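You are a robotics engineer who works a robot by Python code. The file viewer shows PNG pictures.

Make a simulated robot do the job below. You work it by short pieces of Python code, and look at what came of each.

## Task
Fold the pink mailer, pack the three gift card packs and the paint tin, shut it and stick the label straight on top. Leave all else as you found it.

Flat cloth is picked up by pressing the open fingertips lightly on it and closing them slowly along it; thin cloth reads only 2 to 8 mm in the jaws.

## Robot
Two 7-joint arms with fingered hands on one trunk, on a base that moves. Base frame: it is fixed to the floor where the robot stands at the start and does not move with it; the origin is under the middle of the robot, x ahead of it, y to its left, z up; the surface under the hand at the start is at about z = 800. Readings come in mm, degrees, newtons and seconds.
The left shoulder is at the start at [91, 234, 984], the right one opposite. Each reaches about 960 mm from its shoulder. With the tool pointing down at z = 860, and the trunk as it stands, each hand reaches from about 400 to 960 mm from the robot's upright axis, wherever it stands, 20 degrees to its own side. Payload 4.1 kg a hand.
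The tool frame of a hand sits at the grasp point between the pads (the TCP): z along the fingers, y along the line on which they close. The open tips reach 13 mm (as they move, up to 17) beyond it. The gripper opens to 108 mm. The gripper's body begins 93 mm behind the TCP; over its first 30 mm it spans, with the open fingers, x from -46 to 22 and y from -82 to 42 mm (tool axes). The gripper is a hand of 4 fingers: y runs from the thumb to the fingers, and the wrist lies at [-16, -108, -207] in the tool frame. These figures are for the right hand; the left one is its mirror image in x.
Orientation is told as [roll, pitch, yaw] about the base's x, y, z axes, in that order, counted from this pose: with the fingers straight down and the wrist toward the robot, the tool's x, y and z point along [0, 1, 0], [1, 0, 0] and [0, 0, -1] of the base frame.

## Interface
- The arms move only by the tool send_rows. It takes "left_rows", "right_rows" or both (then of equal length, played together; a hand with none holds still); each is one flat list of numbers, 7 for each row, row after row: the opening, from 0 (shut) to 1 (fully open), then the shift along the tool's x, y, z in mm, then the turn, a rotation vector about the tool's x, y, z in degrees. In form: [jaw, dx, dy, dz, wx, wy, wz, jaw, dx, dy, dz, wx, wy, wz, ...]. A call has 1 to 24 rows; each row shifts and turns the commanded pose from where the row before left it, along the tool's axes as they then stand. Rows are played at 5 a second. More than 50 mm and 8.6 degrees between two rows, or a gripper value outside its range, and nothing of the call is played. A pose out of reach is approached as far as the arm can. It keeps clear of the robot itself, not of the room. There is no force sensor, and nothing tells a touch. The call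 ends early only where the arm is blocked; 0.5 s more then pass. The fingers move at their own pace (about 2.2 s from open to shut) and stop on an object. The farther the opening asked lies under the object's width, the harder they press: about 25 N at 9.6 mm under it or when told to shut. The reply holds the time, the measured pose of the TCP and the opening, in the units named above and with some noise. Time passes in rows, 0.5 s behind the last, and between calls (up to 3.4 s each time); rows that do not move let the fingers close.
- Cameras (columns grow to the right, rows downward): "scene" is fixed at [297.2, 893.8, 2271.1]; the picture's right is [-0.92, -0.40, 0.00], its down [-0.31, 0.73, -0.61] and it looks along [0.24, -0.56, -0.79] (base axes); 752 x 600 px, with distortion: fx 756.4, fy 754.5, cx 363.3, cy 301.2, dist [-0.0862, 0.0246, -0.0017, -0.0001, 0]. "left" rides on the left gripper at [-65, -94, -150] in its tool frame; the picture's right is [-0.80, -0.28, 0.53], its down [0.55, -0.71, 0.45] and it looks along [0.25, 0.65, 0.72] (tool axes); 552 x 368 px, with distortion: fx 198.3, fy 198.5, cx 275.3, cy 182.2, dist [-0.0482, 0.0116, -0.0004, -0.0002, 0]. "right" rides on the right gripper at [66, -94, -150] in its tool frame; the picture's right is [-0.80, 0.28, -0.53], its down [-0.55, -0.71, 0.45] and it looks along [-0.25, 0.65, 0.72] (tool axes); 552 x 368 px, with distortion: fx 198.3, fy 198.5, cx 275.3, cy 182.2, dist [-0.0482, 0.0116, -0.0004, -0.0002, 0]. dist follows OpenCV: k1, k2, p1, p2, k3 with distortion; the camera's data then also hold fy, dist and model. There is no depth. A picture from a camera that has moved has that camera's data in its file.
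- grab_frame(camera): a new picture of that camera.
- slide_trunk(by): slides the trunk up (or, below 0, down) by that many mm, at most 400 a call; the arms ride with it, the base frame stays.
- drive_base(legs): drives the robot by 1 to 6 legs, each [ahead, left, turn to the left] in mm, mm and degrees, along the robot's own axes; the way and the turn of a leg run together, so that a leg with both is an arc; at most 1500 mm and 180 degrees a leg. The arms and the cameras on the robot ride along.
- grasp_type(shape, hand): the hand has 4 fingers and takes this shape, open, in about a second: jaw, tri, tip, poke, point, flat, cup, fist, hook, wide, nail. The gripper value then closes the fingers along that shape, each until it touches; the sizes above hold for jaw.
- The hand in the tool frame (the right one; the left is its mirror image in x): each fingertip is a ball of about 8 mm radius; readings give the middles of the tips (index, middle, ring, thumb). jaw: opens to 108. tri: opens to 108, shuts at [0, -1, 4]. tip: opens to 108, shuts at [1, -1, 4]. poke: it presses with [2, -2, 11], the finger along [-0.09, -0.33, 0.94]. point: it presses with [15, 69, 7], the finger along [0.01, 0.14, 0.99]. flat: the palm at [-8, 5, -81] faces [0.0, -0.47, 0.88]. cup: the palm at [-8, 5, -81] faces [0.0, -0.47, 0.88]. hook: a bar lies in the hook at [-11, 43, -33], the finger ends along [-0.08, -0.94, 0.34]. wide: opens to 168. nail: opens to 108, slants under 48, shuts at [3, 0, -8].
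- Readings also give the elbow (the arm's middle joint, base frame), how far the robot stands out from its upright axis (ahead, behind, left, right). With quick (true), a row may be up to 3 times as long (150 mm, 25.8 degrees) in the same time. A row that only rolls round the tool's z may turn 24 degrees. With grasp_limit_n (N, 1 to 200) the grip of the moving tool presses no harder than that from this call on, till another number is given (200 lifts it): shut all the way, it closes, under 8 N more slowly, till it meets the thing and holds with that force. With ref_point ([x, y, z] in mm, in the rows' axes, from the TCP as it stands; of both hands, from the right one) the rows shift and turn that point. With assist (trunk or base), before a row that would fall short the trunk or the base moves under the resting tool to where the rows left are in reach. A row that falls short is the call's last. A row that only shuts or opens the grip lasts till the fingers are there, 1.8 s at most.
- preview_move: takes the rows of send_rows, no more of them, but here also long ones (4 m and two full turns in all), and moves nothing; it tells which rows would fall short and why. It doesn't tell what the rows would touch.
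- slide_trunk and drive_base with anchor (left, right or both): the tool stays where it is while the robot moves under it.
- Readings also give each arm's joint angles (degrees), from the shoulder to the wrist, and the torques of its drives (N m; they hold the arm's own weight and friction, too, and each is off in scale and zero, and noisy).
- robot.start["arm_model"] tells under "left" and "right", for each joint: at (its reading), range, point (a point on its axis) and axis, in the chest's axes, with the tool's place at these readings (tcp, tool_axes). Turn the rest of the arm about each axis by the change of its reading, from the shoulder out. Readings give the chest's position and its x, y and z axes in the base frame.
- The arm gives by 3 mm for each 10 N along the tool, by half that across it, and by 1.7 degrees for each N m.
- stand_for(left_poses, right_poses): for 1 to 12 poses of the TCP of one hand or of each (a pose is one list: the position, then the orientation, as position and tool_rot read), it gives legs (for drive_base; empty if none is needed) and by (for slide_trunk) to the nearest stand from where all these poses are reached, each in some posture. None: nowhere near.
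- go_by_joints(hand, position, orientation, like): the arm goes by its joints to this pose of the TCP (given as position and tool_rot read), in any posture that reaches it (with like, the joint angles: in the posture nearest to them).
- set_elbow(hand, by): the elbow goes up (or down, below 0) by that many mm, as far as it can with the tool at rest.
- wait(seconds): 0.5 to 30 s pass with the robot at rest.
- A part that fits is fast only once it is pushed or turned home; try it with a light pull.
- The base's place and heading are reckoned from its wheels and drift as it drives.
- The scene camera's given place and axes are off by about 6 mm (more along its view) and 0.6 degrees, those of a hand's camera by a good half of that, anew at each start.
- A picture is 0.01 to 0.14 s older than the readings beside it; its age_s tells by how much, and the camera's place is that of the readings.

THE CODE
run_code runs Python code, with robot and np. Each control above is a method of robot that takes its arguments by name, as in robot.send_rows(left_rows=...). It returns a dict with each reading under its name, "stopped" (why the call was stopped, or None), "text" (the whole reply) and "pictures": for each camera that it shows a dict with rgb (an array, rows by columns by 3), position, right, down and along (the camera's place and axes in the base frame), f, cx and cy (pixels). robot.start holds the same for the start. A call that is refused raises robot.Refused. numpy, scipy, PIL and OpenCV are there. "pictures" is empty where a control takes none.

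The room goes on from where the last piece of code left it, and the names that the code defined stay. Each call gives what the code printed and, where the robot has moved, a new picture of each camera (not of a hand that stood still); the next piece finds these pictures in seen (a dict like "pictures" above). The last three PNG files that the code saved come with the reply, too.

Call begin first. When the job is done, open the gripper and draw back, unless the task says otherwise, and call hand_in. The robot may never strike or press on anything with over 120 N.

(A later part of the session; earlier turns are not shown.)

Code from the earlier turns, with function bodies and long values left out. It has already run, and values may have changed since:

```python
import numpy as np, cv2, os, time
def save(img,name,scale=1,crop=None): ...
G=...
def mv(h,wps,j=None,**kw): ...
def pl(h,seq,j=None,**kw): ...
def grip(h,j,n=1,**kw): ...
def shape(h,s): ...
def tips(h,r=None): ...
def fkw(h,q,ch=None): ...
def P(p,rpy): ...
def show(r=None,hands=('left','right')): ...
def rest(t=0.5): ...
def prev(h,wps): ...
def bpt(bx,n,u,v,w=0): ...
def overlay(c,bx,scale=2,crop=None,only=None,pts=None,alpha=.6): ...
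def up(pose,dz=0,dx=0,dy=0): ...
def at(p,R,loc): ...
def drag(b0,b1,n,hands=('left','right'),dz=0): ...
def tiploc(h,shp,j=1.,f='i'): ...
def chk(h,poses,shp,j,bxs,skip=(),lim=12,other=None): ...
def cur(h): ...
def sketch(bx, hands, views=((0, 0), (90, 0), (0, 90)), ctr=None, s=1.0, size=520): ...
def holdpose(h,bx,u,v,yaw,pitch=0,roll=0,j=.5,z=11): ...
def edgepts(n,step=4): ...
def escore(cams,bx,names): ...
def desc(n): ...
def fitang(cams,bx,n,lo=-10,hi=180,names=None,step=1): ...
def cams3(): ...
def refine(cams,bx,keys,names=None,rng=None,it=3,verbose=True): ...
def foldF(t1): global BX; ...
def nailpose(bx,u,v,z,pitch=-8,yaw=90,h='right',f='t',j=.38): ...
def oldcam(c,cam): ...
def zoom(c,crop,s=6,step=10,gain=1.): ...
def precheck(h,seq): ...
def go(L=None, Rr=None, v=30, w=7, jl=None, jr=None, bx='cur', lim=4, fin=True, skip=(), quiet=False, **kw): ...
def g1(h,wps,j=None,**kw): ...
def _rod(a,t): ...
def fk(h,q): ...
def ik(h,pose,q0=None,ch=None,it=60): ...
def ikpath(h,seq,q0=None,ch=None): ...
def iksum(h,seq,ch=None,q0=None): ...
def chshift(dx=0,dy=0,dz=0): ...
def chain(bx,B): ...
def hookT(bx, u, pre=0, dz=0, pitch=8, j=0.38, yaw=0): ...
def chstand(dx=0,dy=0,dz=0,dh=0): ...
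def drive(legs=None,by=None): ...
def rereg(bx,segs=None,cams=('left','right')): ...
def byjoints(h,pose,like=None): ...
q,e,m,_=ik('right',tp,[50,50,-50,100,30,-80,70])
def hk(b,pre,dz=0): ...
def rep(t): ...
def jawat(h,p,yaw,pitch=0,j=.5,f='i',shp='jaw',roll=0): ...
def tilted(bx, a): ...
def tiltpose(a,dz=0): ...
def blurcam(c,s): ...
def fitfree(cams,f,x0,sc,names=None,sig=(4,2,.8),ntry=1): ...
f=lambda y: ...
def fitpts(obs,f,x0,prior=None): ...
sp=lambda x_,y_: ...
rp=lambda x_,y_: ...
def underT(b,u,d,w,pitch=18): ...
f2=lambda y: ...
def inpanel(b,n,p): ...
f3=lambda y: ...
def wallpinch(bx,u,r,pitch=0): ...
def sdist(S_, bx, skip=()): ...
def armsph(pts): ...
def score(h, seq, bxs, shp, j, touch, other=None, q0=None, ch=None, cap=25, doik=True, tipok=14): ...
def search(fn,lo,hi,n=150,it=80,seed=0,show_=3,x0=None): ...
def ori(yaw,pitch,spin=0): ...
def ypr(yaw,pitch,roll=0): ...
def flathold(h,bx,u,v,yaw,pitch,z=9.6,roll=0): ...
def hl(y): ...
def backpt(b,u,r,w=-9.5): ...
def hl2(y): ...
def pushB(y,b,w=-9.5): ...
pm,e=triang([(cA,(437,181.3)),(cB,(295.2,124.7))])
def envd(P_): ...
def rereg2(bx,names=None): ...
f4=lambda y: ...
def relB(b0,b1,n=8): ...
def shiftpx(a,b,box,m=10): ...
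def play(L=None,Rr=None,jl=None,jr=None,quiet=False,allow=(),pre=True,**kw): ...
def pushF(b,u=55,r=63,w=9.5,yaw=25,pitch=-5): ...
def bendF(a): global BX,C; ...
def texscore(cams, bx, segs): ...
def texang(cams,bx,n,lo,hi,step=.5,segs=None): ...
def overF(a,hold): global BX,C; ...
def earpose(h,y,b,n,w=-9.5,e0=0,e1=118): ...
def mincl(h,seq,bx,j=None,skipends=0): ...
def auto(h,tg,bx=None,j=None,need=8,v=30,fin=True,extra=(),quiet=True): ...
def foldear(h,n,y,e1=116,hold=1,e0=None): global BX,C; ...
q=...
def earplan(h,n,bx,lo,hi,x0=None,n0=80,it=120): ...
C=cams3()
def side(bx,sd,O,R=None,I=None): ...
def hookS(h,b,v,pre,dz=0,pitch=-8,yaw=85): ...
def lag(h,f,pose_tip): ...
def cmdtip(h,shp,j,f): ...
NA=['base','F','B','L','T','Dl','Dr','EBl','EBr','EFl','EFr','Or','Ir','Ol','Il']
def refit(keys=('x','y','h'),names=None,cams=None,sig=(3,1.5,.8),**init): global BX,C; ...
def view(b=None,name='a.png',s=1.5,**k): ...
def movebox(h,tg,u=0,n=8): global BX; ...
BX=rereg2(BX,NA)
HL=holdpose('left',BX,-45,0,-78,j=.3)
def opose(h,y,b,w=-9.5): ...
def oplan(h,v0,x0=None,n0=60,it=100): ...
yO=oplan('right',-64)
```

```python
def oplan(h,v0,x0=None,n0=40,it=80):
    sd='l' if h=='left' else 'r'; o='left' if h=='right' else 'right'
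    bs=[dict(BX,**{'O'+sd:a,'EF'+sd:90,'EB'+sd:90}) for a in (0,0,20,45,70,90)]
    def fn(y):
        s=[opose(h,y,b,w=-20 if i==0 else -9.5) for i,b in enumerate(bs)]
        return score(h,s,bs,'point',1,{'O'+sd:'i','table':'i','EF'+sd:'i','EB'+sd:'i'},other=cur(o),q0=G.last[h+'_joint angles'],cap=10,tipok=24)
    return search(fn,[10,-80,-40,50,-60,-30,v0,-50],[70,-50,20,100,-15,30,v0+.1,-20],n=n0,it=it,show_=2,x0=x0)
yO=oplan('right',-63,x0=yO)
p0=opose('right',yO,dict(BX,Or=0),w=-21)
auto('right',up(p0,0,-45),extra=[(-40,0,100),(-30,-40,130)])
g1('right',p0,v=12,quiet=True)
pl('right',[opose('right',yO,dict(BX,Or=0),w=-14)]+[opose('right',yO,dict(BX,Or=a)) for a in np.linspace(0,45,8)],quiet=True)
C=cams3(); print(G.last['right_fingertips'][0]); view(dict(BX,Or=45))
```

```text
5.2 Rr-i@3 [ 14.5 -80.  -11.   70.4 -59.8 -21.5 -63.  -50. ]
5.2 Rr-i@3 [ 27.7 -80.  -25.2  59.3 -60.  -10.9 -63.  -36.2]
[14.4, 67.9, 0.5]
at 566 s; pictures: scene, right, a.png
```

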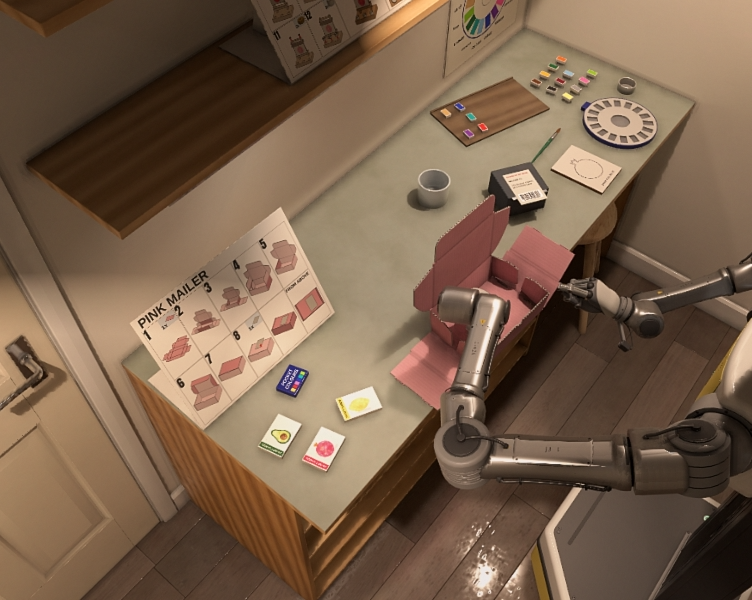

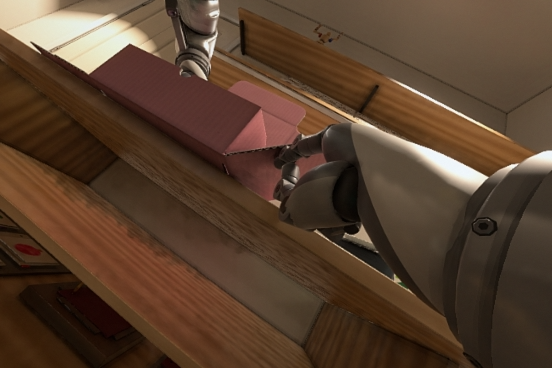

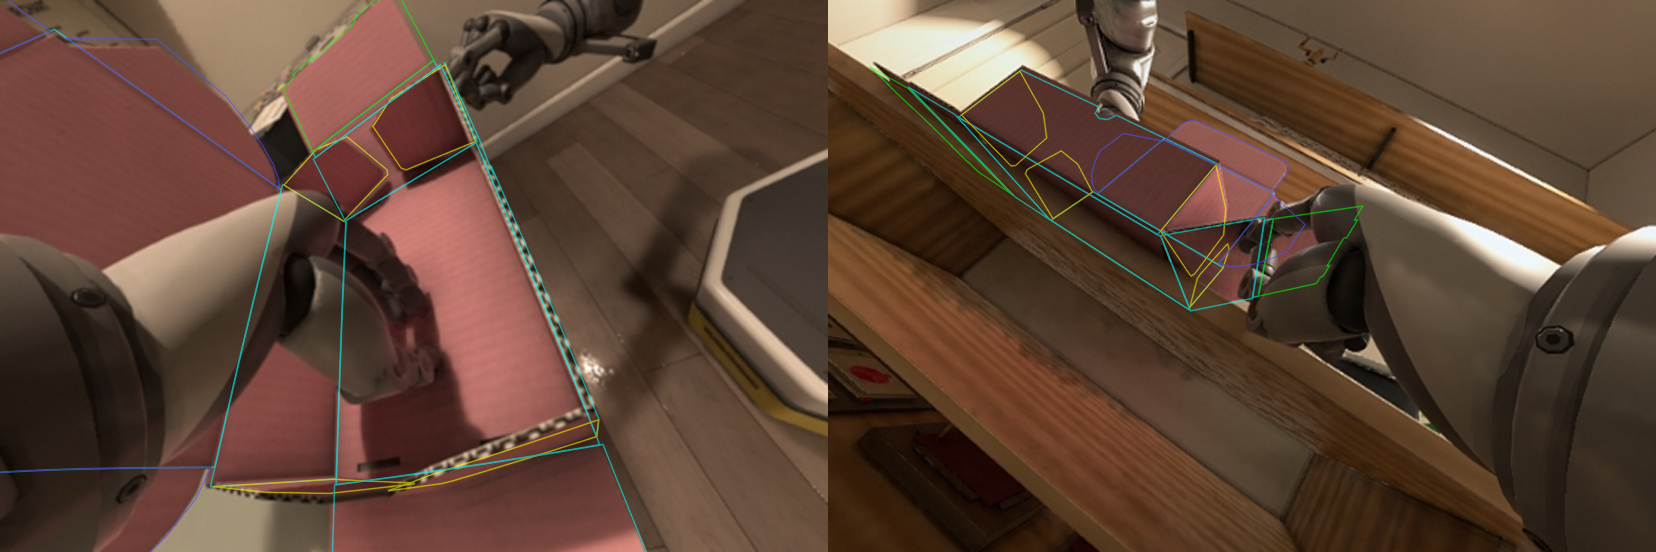

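```python
pl('right',[opose('right',yO,dict(BX,Or=a)) for a in np.linspace(50,90,8)],quiet=True)
print(G.last['right_fingertips'][0])
refit(('x','y','h','Or','B','L'),Or=88,EFr=89,EBr=89); BX['F']=texang(C[1:],BX,'F',75,100); print(); view()
```

```text
[15.3, 68.6, -1.0]
('x', 'y', 'h', 'Or', 'B', 'L') [ 43.2 -17.5  -3.9  90.3  79.9   6. ] 2097
F [(84.5, 36), (77.0, 18)]
at 568 s; pictures: scene, right, a.png
```

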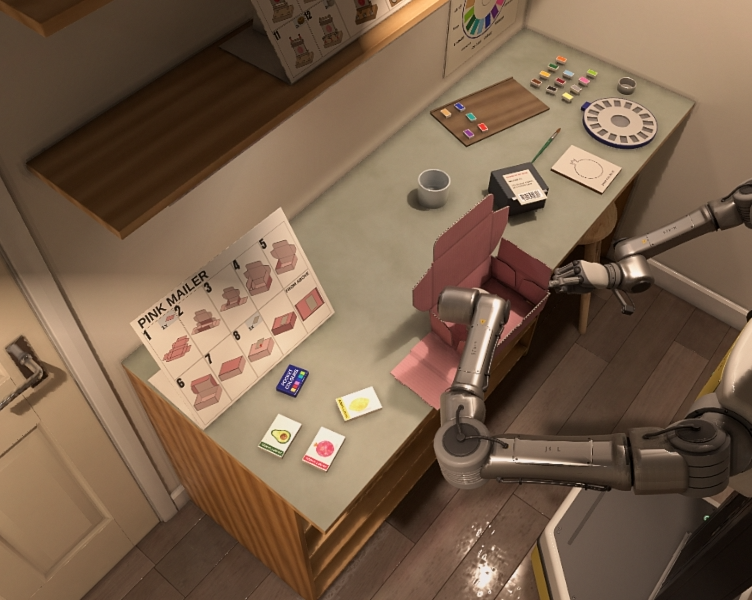

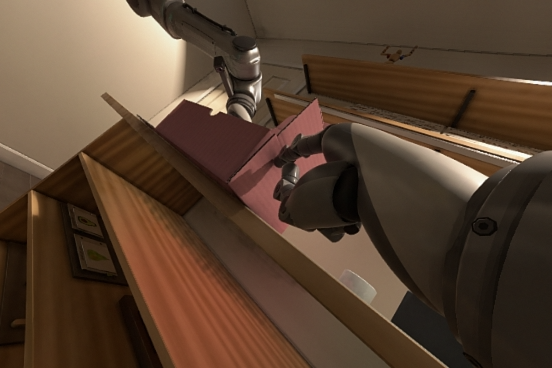

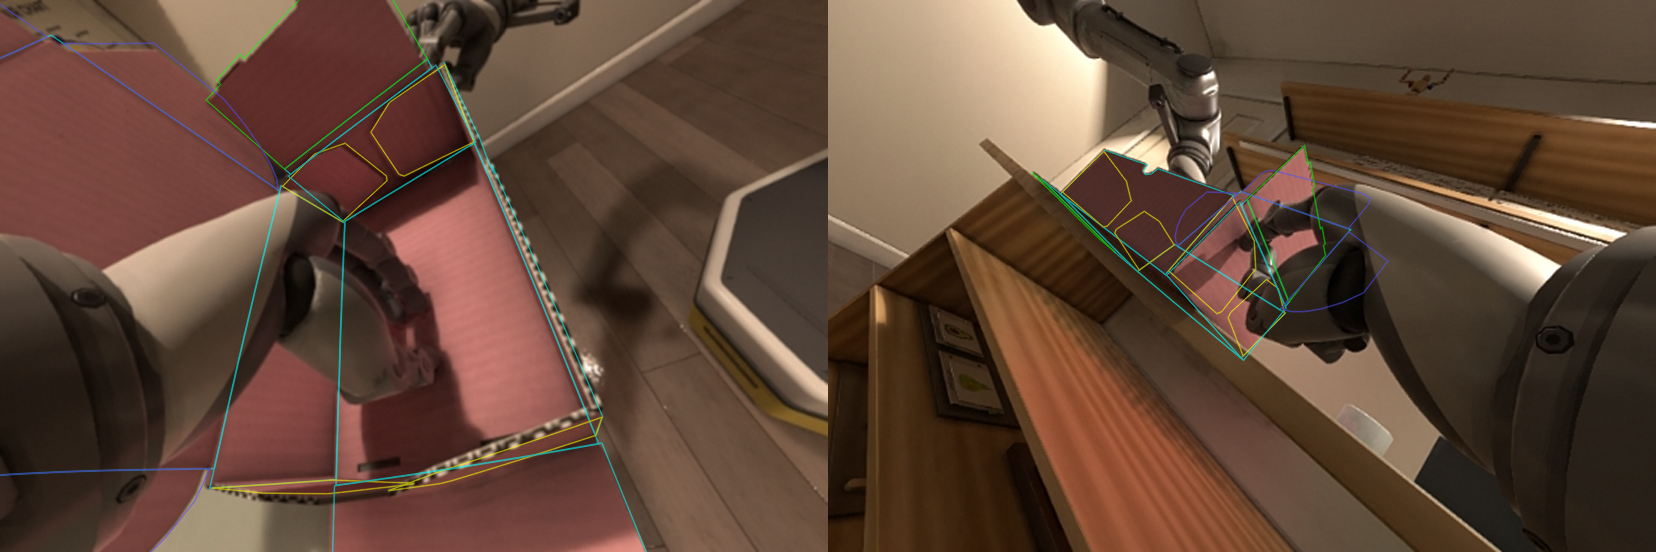

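```python
rest(20)
pl('right',[opose('right',yO,dict(BX,Or=a),w=-9.5-(90-a)*.15) for a in np.linspace(86,52,6)],quiet=True)
mv('right',up(G.cmd['right'],30,-10,-50),quiet=True)
refit(('Or','Rr','EFr','EBr'),Or=62,EFr=84,EBr=84)
shape('right','jaw')
def jgap(d): return float(np.clip((d-17)/105.,0,1))
def rollstate(bx,sd,s):
    # s<0: wall still rising (-1 = at rest); s>=0: total roll angle
    O0=G.O0
    if s<0: O=90+(90-O0)*s; ph=30*(1+s)
    else: O=90; ph=30+s
    R=ph/2*(1+.12*np.sin(np.radians(ph))); b=dict(bx,**{'O'+sd:O,'R'+sd:R,'I'+sd:ph-R})
    for e in ('EF','EB'): b[e+sd]=max(bx[e+sd],min(90,O))
    return b,ph
def rollpose(h,bx,s,w=-9.5,gapT=1.5,v=-8,extra=0):
    sd='l' if h=='left' else 'r'; sg=-1 if h=='left' else 1
    b,ph=rollstate(bx,sd,s); a=b['O'+sd]+ph
    r=np.interp(a,[60,120,180,270],[64,58,54,50])
    pf=bpt(b,'I'+sd,sg*(198.8+r),v,w); q=inpanel(b,'base',pf); uf,zf=sg*q[0],q[2]
    ut=118.4+1.5+8.5+gapT
    if ph>=90:
        pitch=np.interp(ph,[90,120,150],[-28,-12,0]); d=(ut-uf)/np.cos(np.radians(pitch))
    else:
        pitch=np.interp(a,[60,120,150,180],[-68,-48,-37,-28]); d=78.5
    j=max(0,jgap(d)-extra)
    R=ypr(b['h']+sg*90,pitch); loc=tiploc(h,'jaw',j,'i')
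    if ph>=90: # keep the thumb on the wall if the opening is reduced
        pass
    return at(pf,R,loc),j,b
G.O0=BX['Or']
ss=[-1,-.66,-.33,0,15,30,45,60,75,90,105,120,135,150]
RP=[rollpose('right',BX,s) for s in ss]
print([round(r[1],2) for r in RP])
for s,r in zip(ss,RP): print(s,chk('right',[r[0]],'jaw',r[1],r[2],lim=12,other=cur('left')))
print(iksum('right',[r[0] for r in RP])); print(prev('right',[rollpose('right',BX,-1,w=-40)[0]]+[r[0] for r in RP]))
save(np.vstack([np.hstack([sketch(RP[i][2],[cur('left'),('right',RP[i][0],'jaw',RP[i][1])],views=((0,0),),ctr=[40,-120,100],s=1.1,size=420) for i in ii]) for ii in ((0,3,5),(7,10,13))]),'a.png')
```

```text
('Or', 'Rr', 'EFr', 'EBr') [63.6  9.7 82.6 80.4] 1998
[0.59, 0.59, 0.59, 0.59, 0.59, 0.59, 0.59, 0.6, 0.56, 0.5, 0.43, 0.33, 0.22, 0.1]
-1 {'Ir': (-0.4, 'mT', 0)}
-0.66 {'Ir': (-0.3, 'mT', 0)}
-0.33 {'Ir': (-0.2, 'mT', 0)}
0 {'Ir': (0.0, 'mT', 0)}
15 {'Ir': (0.2, 'mT', 0)}
30 {'Ir': (0.4, 'mT', 0), 'Or': (5.8, 'tT', 0), 'Rr': (6.3, 'tT', 0), 'EBr': (11.7, 'tT', 0)}
45 {'Ir': (0.6, 'mT', 0), 'Or': (1.5, 'tT', 0), 'Rr': (7.1, 'tT', 0), 'EBr': (7.2, 'tT', 0), 'EFr': (9.9, 'tT', 0), 'hand': (55.6, 'mT-m', 0)}
60 {'Ir': (0.7, 'iT', 0), 'Or': (1.9, 'tT', 0), 'EBr': (6.6, 'tT', 0), 'EFr': (9.6, 'tT', 0), 'hand': (47.8, 'mT-m', 0)}
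75 {'Ir': (0.7, 'iT', 0), 'Or': (1.7, 'tT', 0), 'EBr': (6.3, 'tT', 0), 'EFr': (9.0, 'tT', 0), 'hand': (43.2, 'mT-m', 0)}
90 {'Ir': (0.7, 'iT', 0), 'Or': (1.4, 'tT', 0), 'EBr': (6.1, 'tT', 0), 'EFr': (8.3, 'tT', 0), 'hand': (39.3, 'm-m', 0)}
105 {'Ir': (0.7, 'iT', 0), 'Or': (1.2, 'tT', 0), 'EBr': (5.9, 'tT', 0), 'EFr': (7.5, 'tT', 0), 'hand': (38.9, 'm-m', 0)}
120 {'Ir': (0.7, 'iT', 0), 'Or': (1.1, 'tT', 0), 'EBr': (5.8, 'tT', 0), 'EFr': (6.7, 'tT', 0), 'hand': (37.4, 'm-m', 0)}
135 {'Ir': (0.7, 'iT', 0), 'Or': (1.5, 'tT', 0), 'EBr': (5.8, 'tT', 0), 'EFr': (6.3, 'tT', 0), 'hand': (46.9, 'm-m', 0)}
150 {'Ir': (0.7, 'rT', 0), 'Or': (1.9, 'tT', 0), 'EFr': (4.4, 'iT', 0), 'EBr': (4.4, 'rT', 0), 'hand': (58.6, 'm-m', 0)}
('ikerr 284 margin 0', [91, 49, -147, 66, -106, -103, 172], [126, 25, -147, 95, -108, -42, 172])
right hand would fall short: row 1, 2, 3, 4, 5, 6, 7, 8, 9, 10, 11, 12, 13, 14, 15 (row 1: joint 7 at its end (1 is at the shoulder); short by 74.0 mm and 43.0 degrees; another posture of the arm reaches the last pose; with assist the robot looks for a place from which the rows are in reach)
at 592 s; pictures: scene, right, a.png
```

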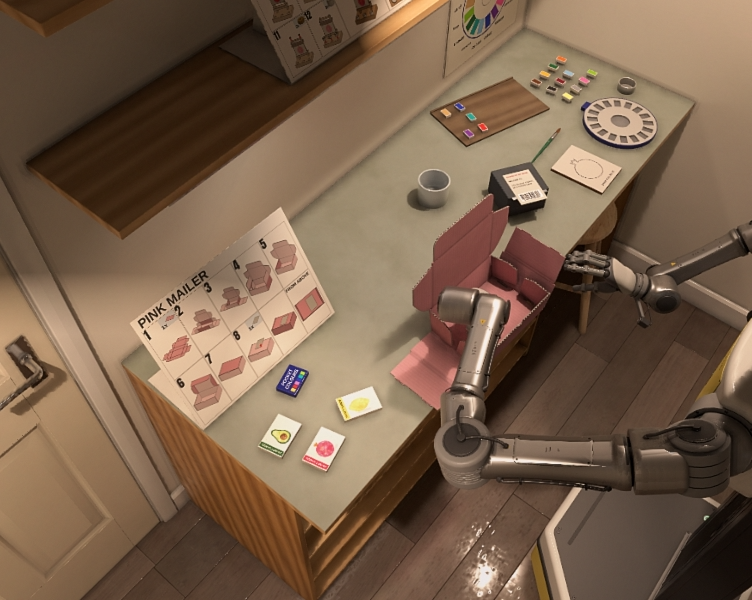

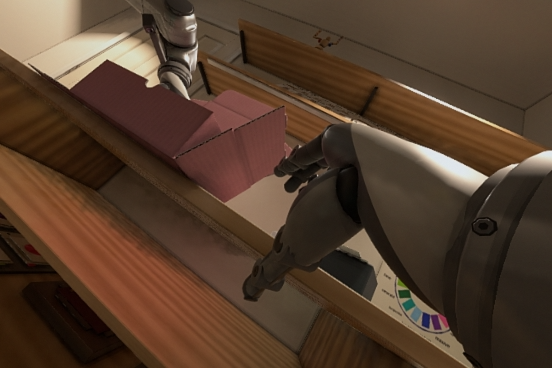

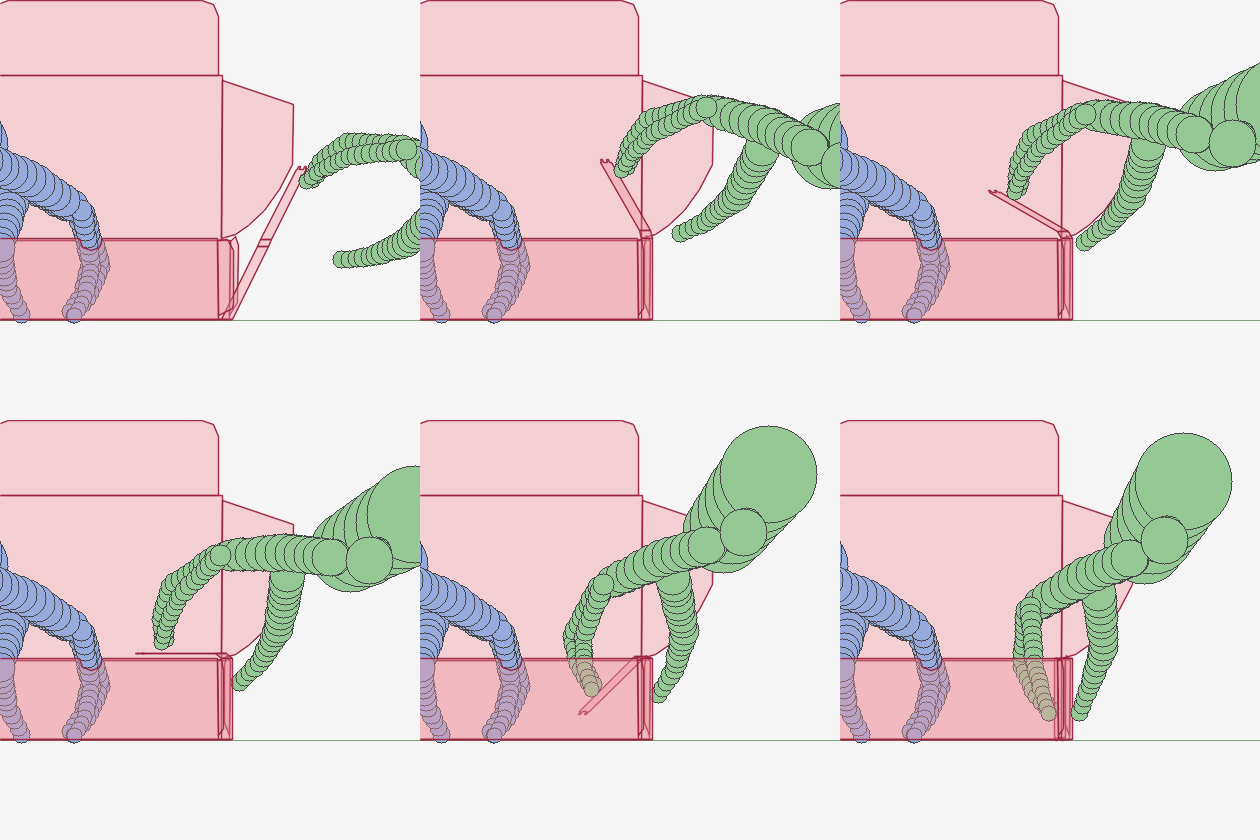

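```python
def postures(h,seq,bxs=None,n=25,ch=None,seed=0):
    rg=np.random.default_rng(seed); res=[]
    for k in range(n):
        q0=np.array([rg.uniform(10,90),rg.uniform(20,90),rg.uniform(-100,0),rg.uniform(60,130),rg.uniform(-160,160),rg.uniform(-100,100),rg.uniform(-160,160)])
        q,e,m,_=ik(h,seq[0],q0,ch,120)
        if e>1: continue
        o=ikpath(h,seq,q,ch); e=max(a[1] for a in o); m=min(a[2] for a in o)
        cl=min(min(d.min() for d in sdist(armsph(a[3]),bxs[i] if bxs else BX).values()) for i,a in enumerate(o))
        res.append((round(m if e<1.5 else -e),round(cl),o[0][0].round().astype(int).tolist(),o[-1][0].round().astype(int).tolist()))
    res.sort(key=lambda t:-min(t[0],t[1]))
    for r in res[:6]: print(r)
    return res
show()
sq=[rollpose('right',BX,-1,w=-35)[0]]+[r[0] for r in RP]
res=postures('right',sq,[RP[0][2]]+[r[2] for r in RP])
```

```text
L p [44.7 26.5 15.8] rpy [  0.   -0.6 -81.8] w 31.9 jaw err [-0.6 -1.1  8.1] [-0.6 -0.1 -0.2] q [ 64  45 -65 104  86 -54 -17]
R p [ -48.4 -260.1    3.3] rpy [-17.4 -68.   43. ] w 103.4 jaw err [-2.3 -0.1 -2.5] [-0.3  0.1 -0.2] q [  15   69  -63  104 -107  -55  156]
(39, 8, [40, 60, -68, 73, 13, 76, 53], [79, 57, -96, 85, -47, 42, 113])
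(37, 8, [29, 49, -39, 67, -11, 78, 69], [74, 56, -88, 84, -54, 45, 117])
(39, 8, [38, 59, -63, 72, 9, 76, 56], [78, 57, -95, 85, -47, 42, 114])
(38, 8, [32, 53, -48, 69, -3, 77, 64], [77, 57, -92, 85, -50, 43, 115])
(38, 8, [31, 52, -46, 68, -5, 77, 65], [76, 57, -92, 85, -51, 44, 116])
(39, 8, [39, 60, -66, 72, 12, 76, 54], [79, 57, -96, 85, -47, 42, 114])
at 592 s; pictures: none, as the robot has not moved
```

```python
def rollpose(h,bx,s,w=-9.5,gapT=1.5,v=-8,extra=0):
    sd='l' if h=='left' else 'r'; sg=-1 if h=='left' else 1
    b,ph=rollstate(bx,sd,s); a=b['O'+sd]+ph
    r=np.interp(a,[60,120,180,270],[62,58,54,50])
    pf=bpt(b,'I'+sd,sg*(198.8+r),v,w); q=inpanel(b,'base',pf); uf,zf=sg*q[0],q[2]
    ut=118.4+1.5+8.5+gapT
    if ph>=90:
        pitch=np.interp(ph,[90,120,150],[-28,-12,0]); d=(ut-uf)/np.cos(np.radians(pitch))
    else:
        pitch=np.interp(a,[60,120,150,180],[-60,-48,-37,-28]); d=78.5
    j=max(0,jgap(d)-extra)
    return at(pf,ypr(b['h']+sg*90,pitch),tiploc(h,'jaw',j,'i')),j,b
def jointsim(h,q1,n=12):
    q0=np.array(G.last[h+'_joint angles']); out=[]
    for t in np.linspace(0,1,n): p,R,pts,_=fkw(h,q0+(np.array(q1)-q0)*t); out.append((p,R))
    return out
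w1=(np.array([-90,-420,220.]),ypr(55,-55))
g1('right',[up(G.cmd['right'],60,-30,-60),w1],fin=False)
w2=(np.array([-60,-400,230.]),ypr(80,-45)); q,e,m,_=ik('right',w2,[35,60,-60,90,0,70,60]); print(q,e,m)
js=jointsim('right',q); print(np.array([p for p,R in js]).round(),chk('right',js,'jaw',1,BX,lim=100,other=cur('left')))
```

```text
Traceback (most recent call last):
  File "code105", line 19, in <module>
    g1('right',[up(G.cmd['right'],60,-30,-60),w1],fin=False)
    ~~^^^^^^^^^^^^^^^^^^^^^^^^^^^^^^^^^^^^^^^^^^^^^^^^^^^^^^
  File "code38", line 22, in g1
    def g1(h,wps,j=None,**kw): return go(L=wps,jl=j,**kw) if h=='left' else go(Rr=wps,jr=j,**kw)
                                                                            ~~^^^^^^^^^^^^^^^^^^
  File "code38", line 12, in go
    precheck(h,s); o='left' if h=='right' else 'right'
    ~~~~~~~~^^^^^
  File "code38", line 5, in precheck
    if not t.startswith('every row is in reach'): raise RuntimeError(h+' preview: '+t)
                                                  ^^^^^^^^^^^^^^^^^^^^^^^^^^^^^^^^^^^^
RuntimeError: right preview: right hand would fall short: row 5, 6, 7, 8, 9, 10 (row 5: joint 7 at its end (1 is at the shoulder); short by 14.0 mm and 2.0 degrees; another posture of the arm reaches the last pose; with assist the robot looks for a place from which the rows are in reach)
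at 592 s; pictures: scene
```

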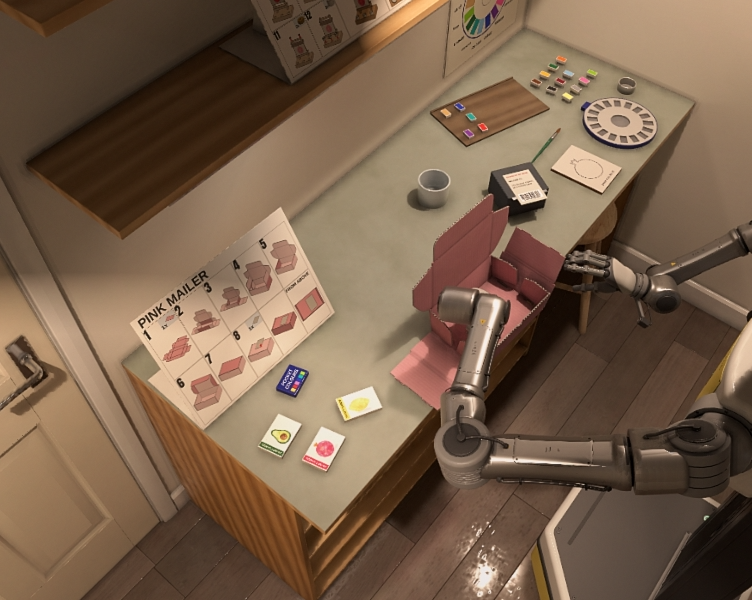

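```python
R_=G.cmd['right'][1]
g1('right',[up(G.cmd['right'],60,-10,-40),(np.array([-30,-330,210.]),ypr(20,-60))],fin=False)
w2=(np.array([-40,-360,230.]),ypr(80,-50)); q,e,m,_=ik('right',w2,[35,60,-60,90,0,70,60]); print(q,e,m)
js=jointsim('right',q); print(np.array([p for p,R in js]).round(),chk('right',js,'jaw',1,BX,lim=150,other=cur('left')))
```

```text
R p [ -29.9 -328.4  209.1] rpy [ -0.4 -59.7  19.9] w 104.8 jaw err [ 0.1  1.6 -0.9] [-0.3  0.2 -0.4] q [ 19 101 -52 128 -71 -45 154]
[ 32.2  90.  -50.4  93.9   6.5  67.3  69.7] 0.003826792717766489 47.738486169730464
[[ -33. -327.  211.]
 [ -14. -345.  175.]
 [  -5. -359.  144.]
 [  -1. -369.  120.]
 [  -3. -374.  104.]
 [  -8. -373.   96.]
 [ -14. -370.   98.]
 [ -20. -364.  108.]
 [ -26. -358.  128.]
 [ -31. -354.  156.]
 [ -35. -354.  191.]
 [ -40. -360.  230.]] {'label': (68.4, 'rT', 5), 'table': (78.3, 'tT', 5), 'printer': (95.7, 'rT', 5), 'Ir': (108.6, 'iT', 8), 'Rr': (146.9, 'iT', 7)}
at 594 s; pictures: scene, right
```

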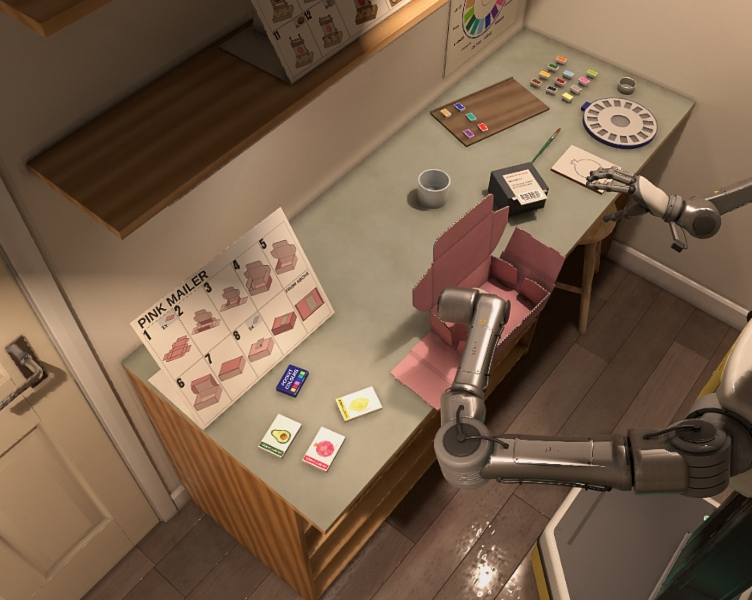

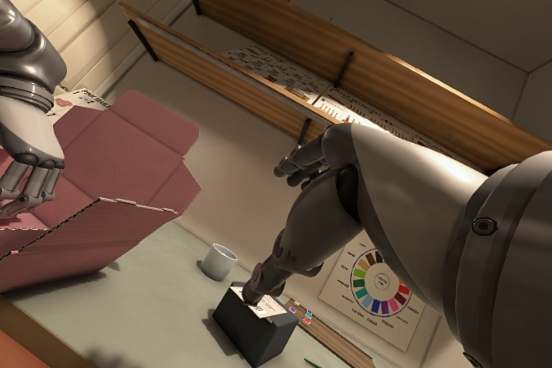

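```python
byjoints('right',w2,q)
p0,j0,b0=rollpose('right',BX,-1,w=-30)
auto('right',p0,j=j0,quiet=False)
refit(('x','y','h','Or','Rr')); view()
ss=[-1,-.66,-.33,0,15,30,45,60,75,90,105,120,135,150]; G.O0=BX['Or']
RP=[rollpose('right',BX,s) for s in ss]; print(prev('right',[r[0] for r in RP]))
```

```text
R p [ -38.5 -359.7  230.3] rpy [  0.4 -50.1  79.7] w 104.8 jaw err [0. 0. 0.] [0. 0. 0.] q [ 29  89 -47  94   5  67  70]
R p [  26.5 -248.5   82.5] rpy [ -0.1 -59.3  86.4] w 64.1 jaw err [0. 0. 0.] [0. 0. 0.] q [ 36  59 -56  74  -2  71  62]
('x', 'y', 'h', 'Or', 'Rr') [ 43.1 -18.7  -3.5  61.8  12.2] 1743
every row is in reach
at 601 s; pictures: scene, right, a.png
```

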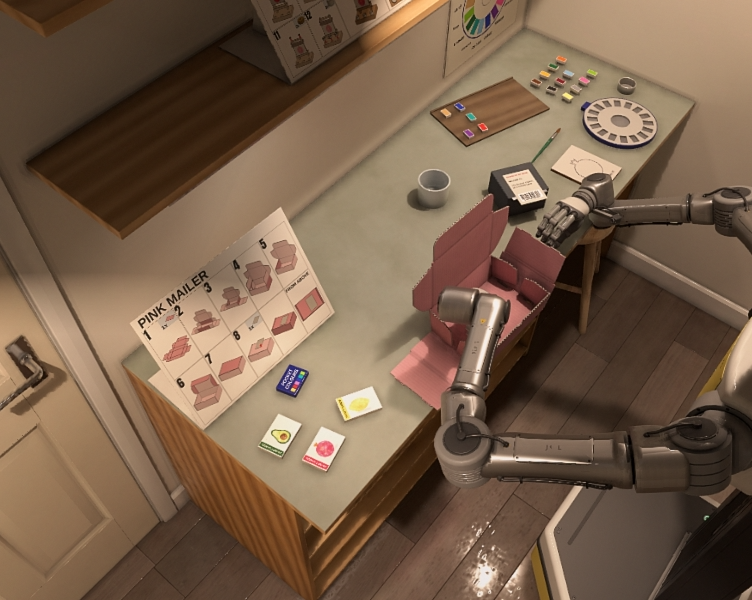

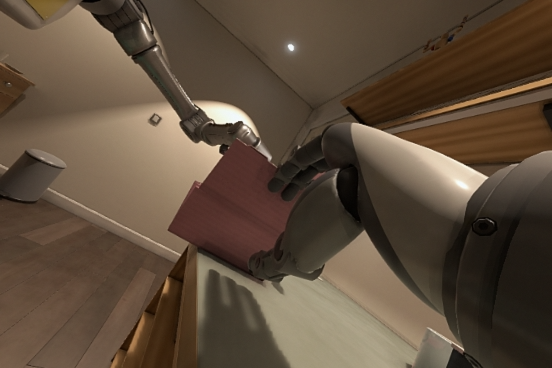

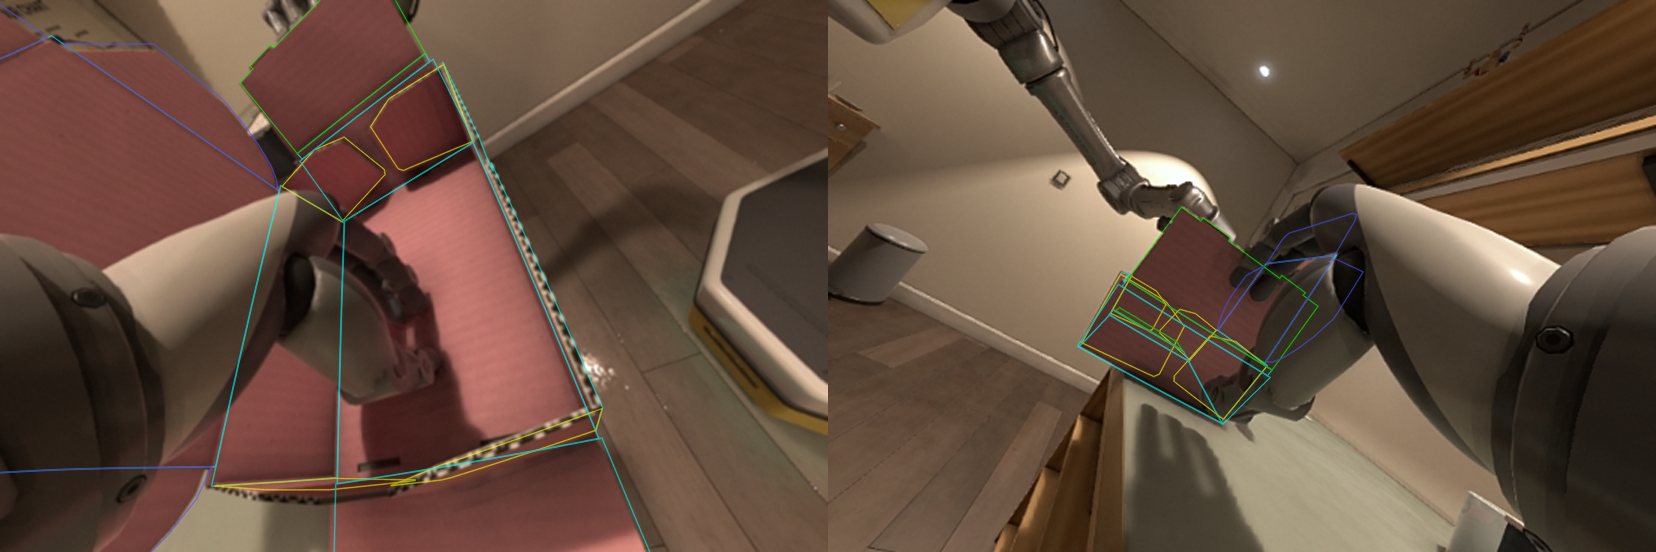

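```python
def roll(h,slist,**kw):
    RP=[rollpose(h,BX,s,**kw) for s in slist]
    pl(h,[r[0] for r in RP],[r[1] for r in RP],quiet=False); print(G.last[h+'_fingertips']); return RP[-1][2]
pl('right',[rollpose('right',BX,-1,w=-18)[0]],quiet=True)
b=roll('right',list(np.linspace(-1,0,8))+list(np.linspace(7,50,7)))
BXs=BX
refit(('x','y','h','Or','Rr','Ir'),Or=89,Rr=b['Rr'],Ir=b['Ir'],EFr=89,EBr=89); view()
```

```text
R p [  38.7 -116.5   81.7] rpy [ -0.2 -31.4  86.3] w 65.6 jaw err [ 0.7 -1.4  0.6] [ 0.4 -0.2 -0.3] q [ 57  60 -73  89 -22  42  86]
[[7.9, 39.9, 5.2], [-9.3, 40.2, 4.2], [-27.2, 40.6, -0.3], [-4.1, -39.6, 2.4]]
('x', 'y', 'h', 'Or', 'Rr', 'Ir') [ 42.7 -16.6  -3.5  90.   43.6  34.1] 1704
at 605 s; pictures: scene, right, a.png
```

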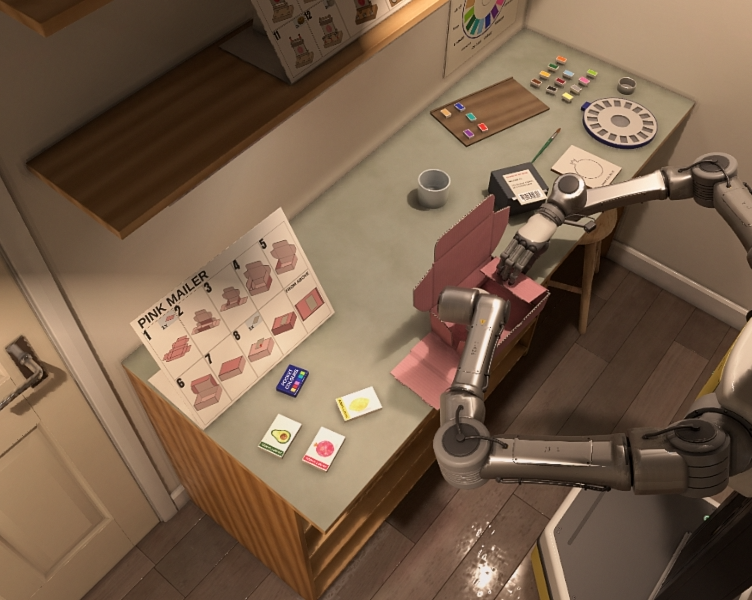

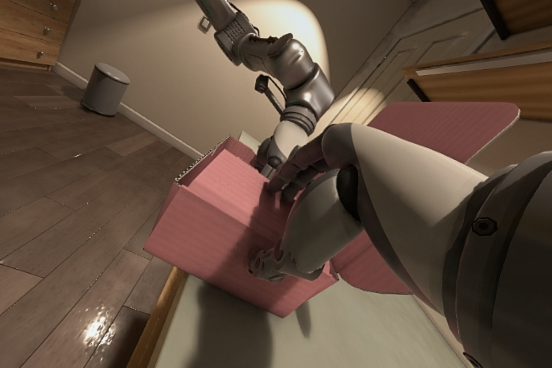

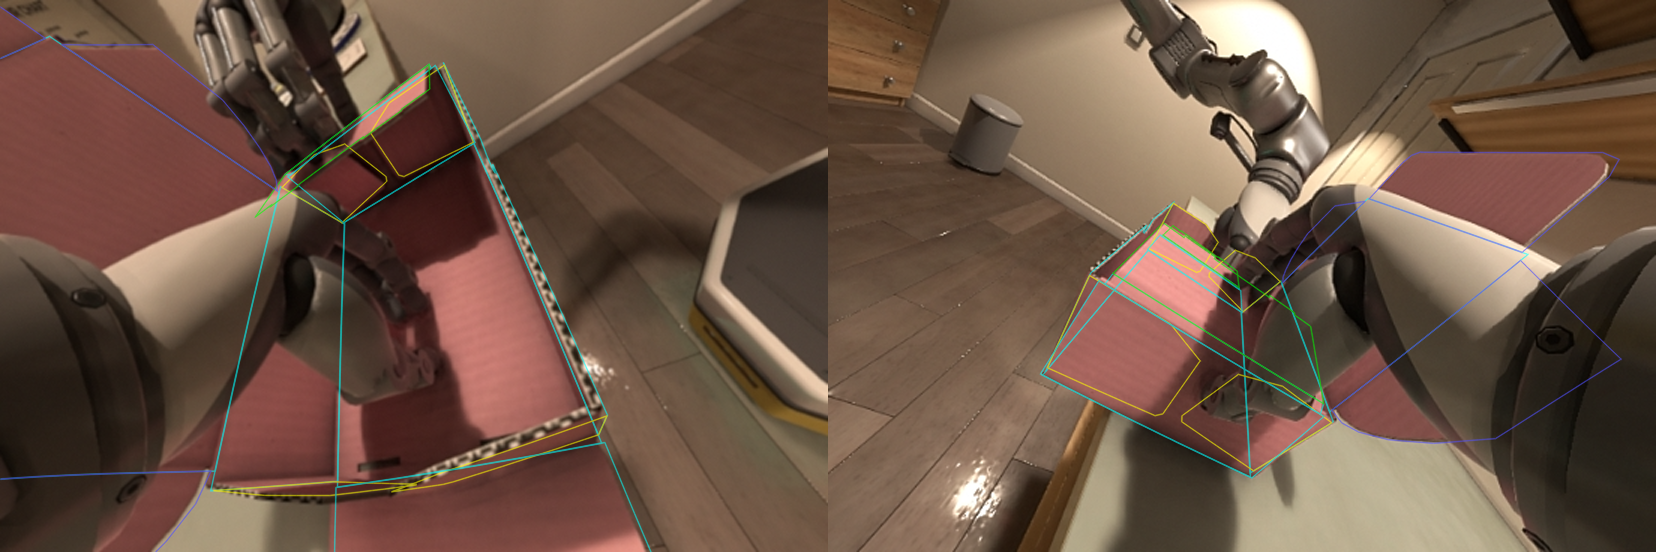

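```python
b=roll('right',np.linspace(55,105,11))
refit(('x','y','h','Or','Rr','Ir'),Or=89,Rr=b['Rr'],Ir=b['Ir']); view()
```

```text
R p [  37.3 -113.6   49.1] rpy [-0.3 -6.  86.4] w 46.5 jaw err [-0.   1.9  2.4] [-0.  -0.3 -0.1] q [ 78  58 -95  88 -41  39 109]
[[7.8, 29.2, 4.3], [-9.9, 31.2, 3.8], [-27.9, 27.7, -0.1], [-1.9, -30.4, 3.0]]
('x', 'y', 'h', 'Or', 'Rr', 'Ir') [ 42.1 -19.8  -3.3  89.7  71.2  64.6] 1362
at 607 s; pictures: scene, right, a.png
```

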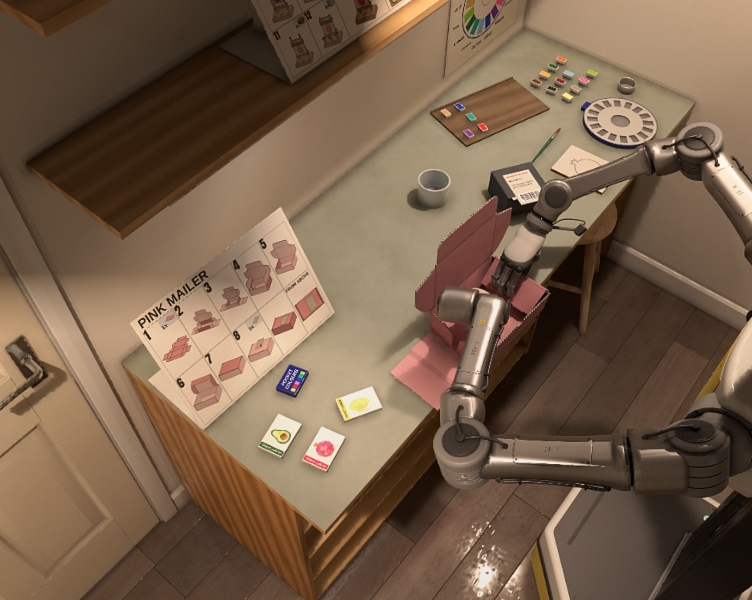

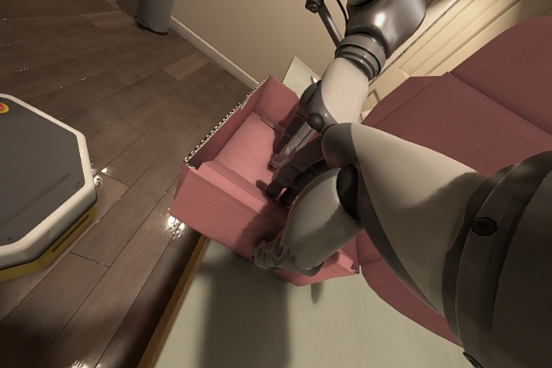

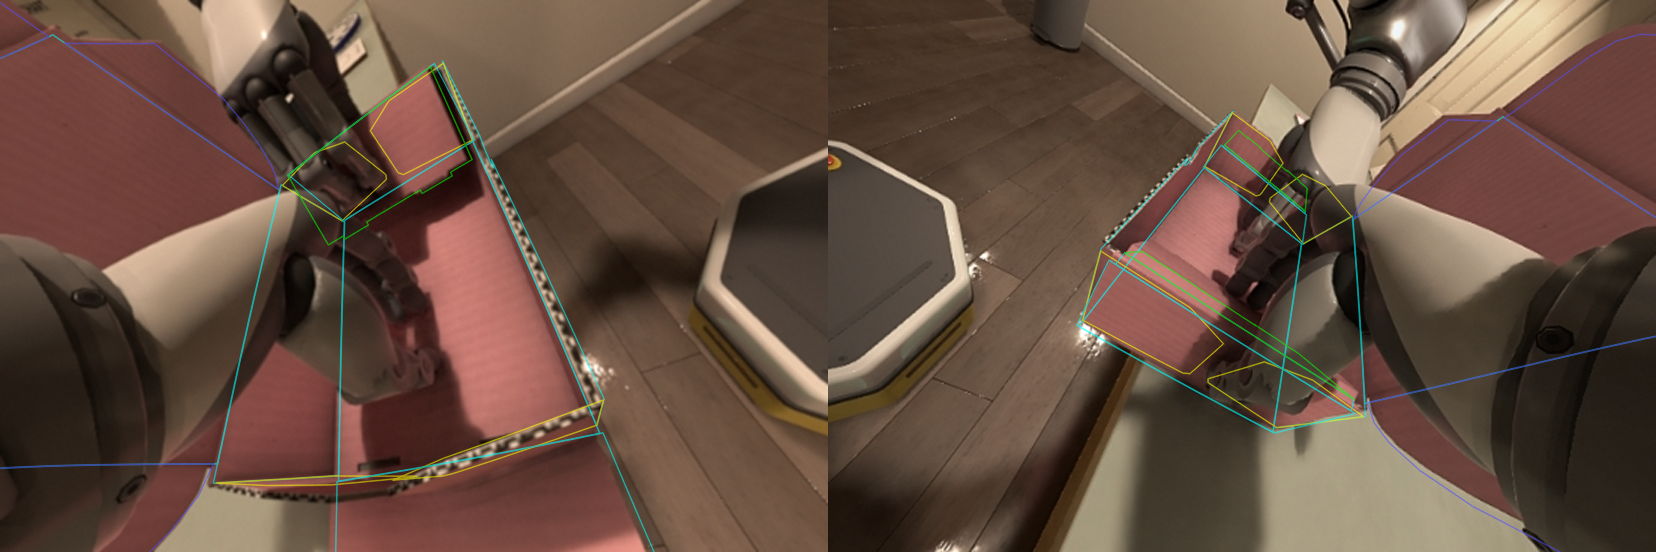

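```python
BX.update(y=-18,x=42.5,h=-3.5)
b=roll('right',np.linspace(110,140,7)); C1=cams3()
b=roll('right',[143,146,150]); C=cams3()
save(np.hstack([zoom(C1[1],(180,20,360,170),4,20,1.5),zoom(C[1],(180,20,360,170),4,20,1.5)]),'a.png')
```

```text
R p [  38.6 -123.2   40.9] rpy [-0.3 -0.8 86.7] w 37.3 jaw err [ 2.1  5.9 10.4] [ 0.8 -0.3  0.2] q [ 82  57 -99  87 -44  40 112]
[[9.5, 26.2, 4.7], [-9.1, 27.8, 4.2], [-27.5, 25.6, 0.3], [-0.7, -20.1, 0.5]]
R p [  38.6 -125.6   40.2] rpy [-0.4 -0.9 86.8] w 36.3 jaw err [ 2.3  7.8 11.9] [ 0.9 -0.5  0.3] q [ 81  57 -99  87 -44  40 112]
[[9.2, 26.4, 3.4], [-11.1, 29.5, 3.5], [-27.5, 25.6, 0.3], [-0.3, -16.8, 0.5]]
at 610 s; pictures: scene, right, a.png
```

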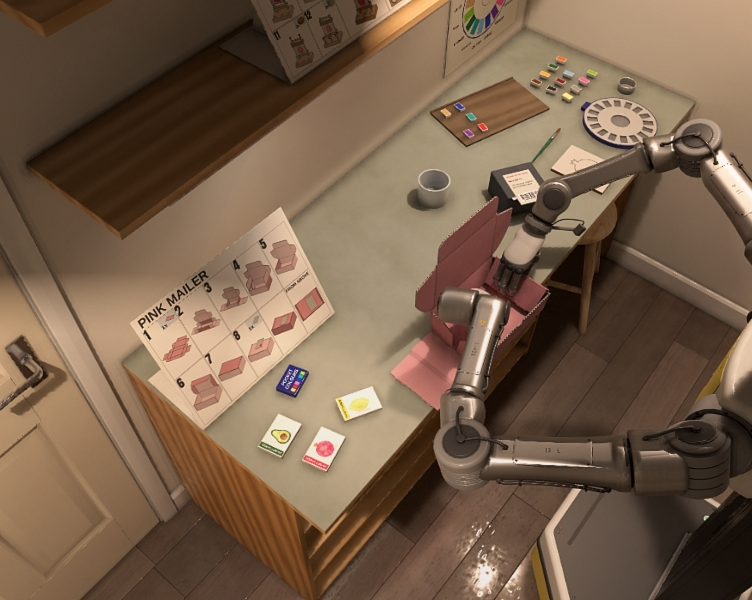

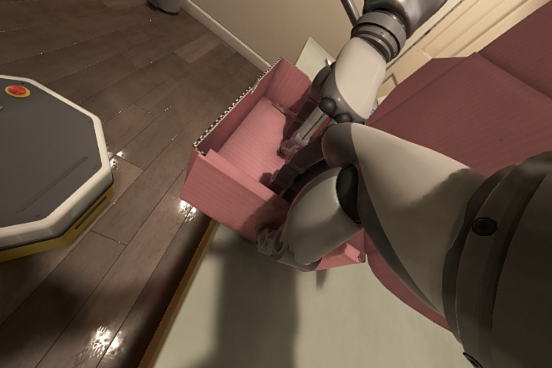

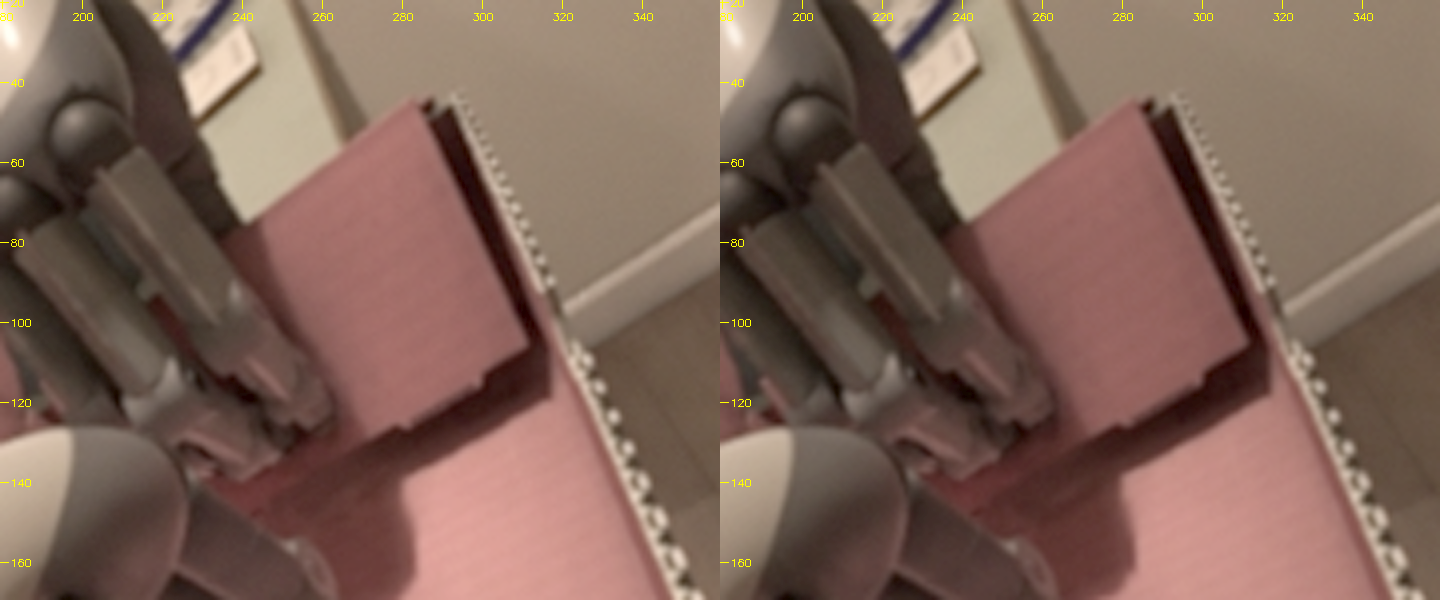

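```python
Cblk=C; show(); print(tips('right'),[inpanel(BX,'base',t) for t in tips('right')])
b=roll('right',[140,130,120,112])
C=cams3()
save(np.hstack([zoom(Cblk[2],(170,110,300,240),6,20,1.4),zoom(Cblk[2],(290,200,420,330),6,20,1.4)]),'a.png')
save(np.hstack([zoom(Cblk[0],(470,230,570,330),8,20,1.6),zoom(Cblk[1],(160,70,260,170),8,20,1.6)]),'b.png')
```

```text
L p [44.3 26.4 15.4] rpy [  0.1  -0.8 -81.8] w 32.0 jaw err [-1.  -1.2  7.7] [-0.8 -0.2 -0.2] q [ 64  44 -65 104  86 -54 -17]
R p [  38.6 -125.6   40.2] rpy [-0.4 -0.9 86.8] w 36.3 jaw err [ 2.3  7.8 11.9] [ 0.9 -0.5  0.3] q [ 81  57 -99  87 -44  40 112]
[[  30.9  -98.6   37.2]
 [  51.3  -96.7   37.2]
 [  67.5 -101.5   40.5]
 [  38.  -142.3   39.4]] [array([81.2, -6.7, 36.4]), array([78. , 13.6, 36.4]), array([81.8, 30. , 39.7]), array([124.4,   3.1,  38.6])]
R p [  37.7 -118.    43.9] rpy [ 0.1 -3.1 86.5] w 43.4 jaw err [0.7 0.8 0.8] [-0.1  0.1  0. ] q [ 80  57 -97  87 -43  39 111]
[[9.2, 30.2, 4.1], [-10.2, 31.6, 3.3], [-27.3, 28.2, -0.6], [-1.3, -25.0, 1.8]]
at 612 s; pictures: scene, right, a.png, b.png
```

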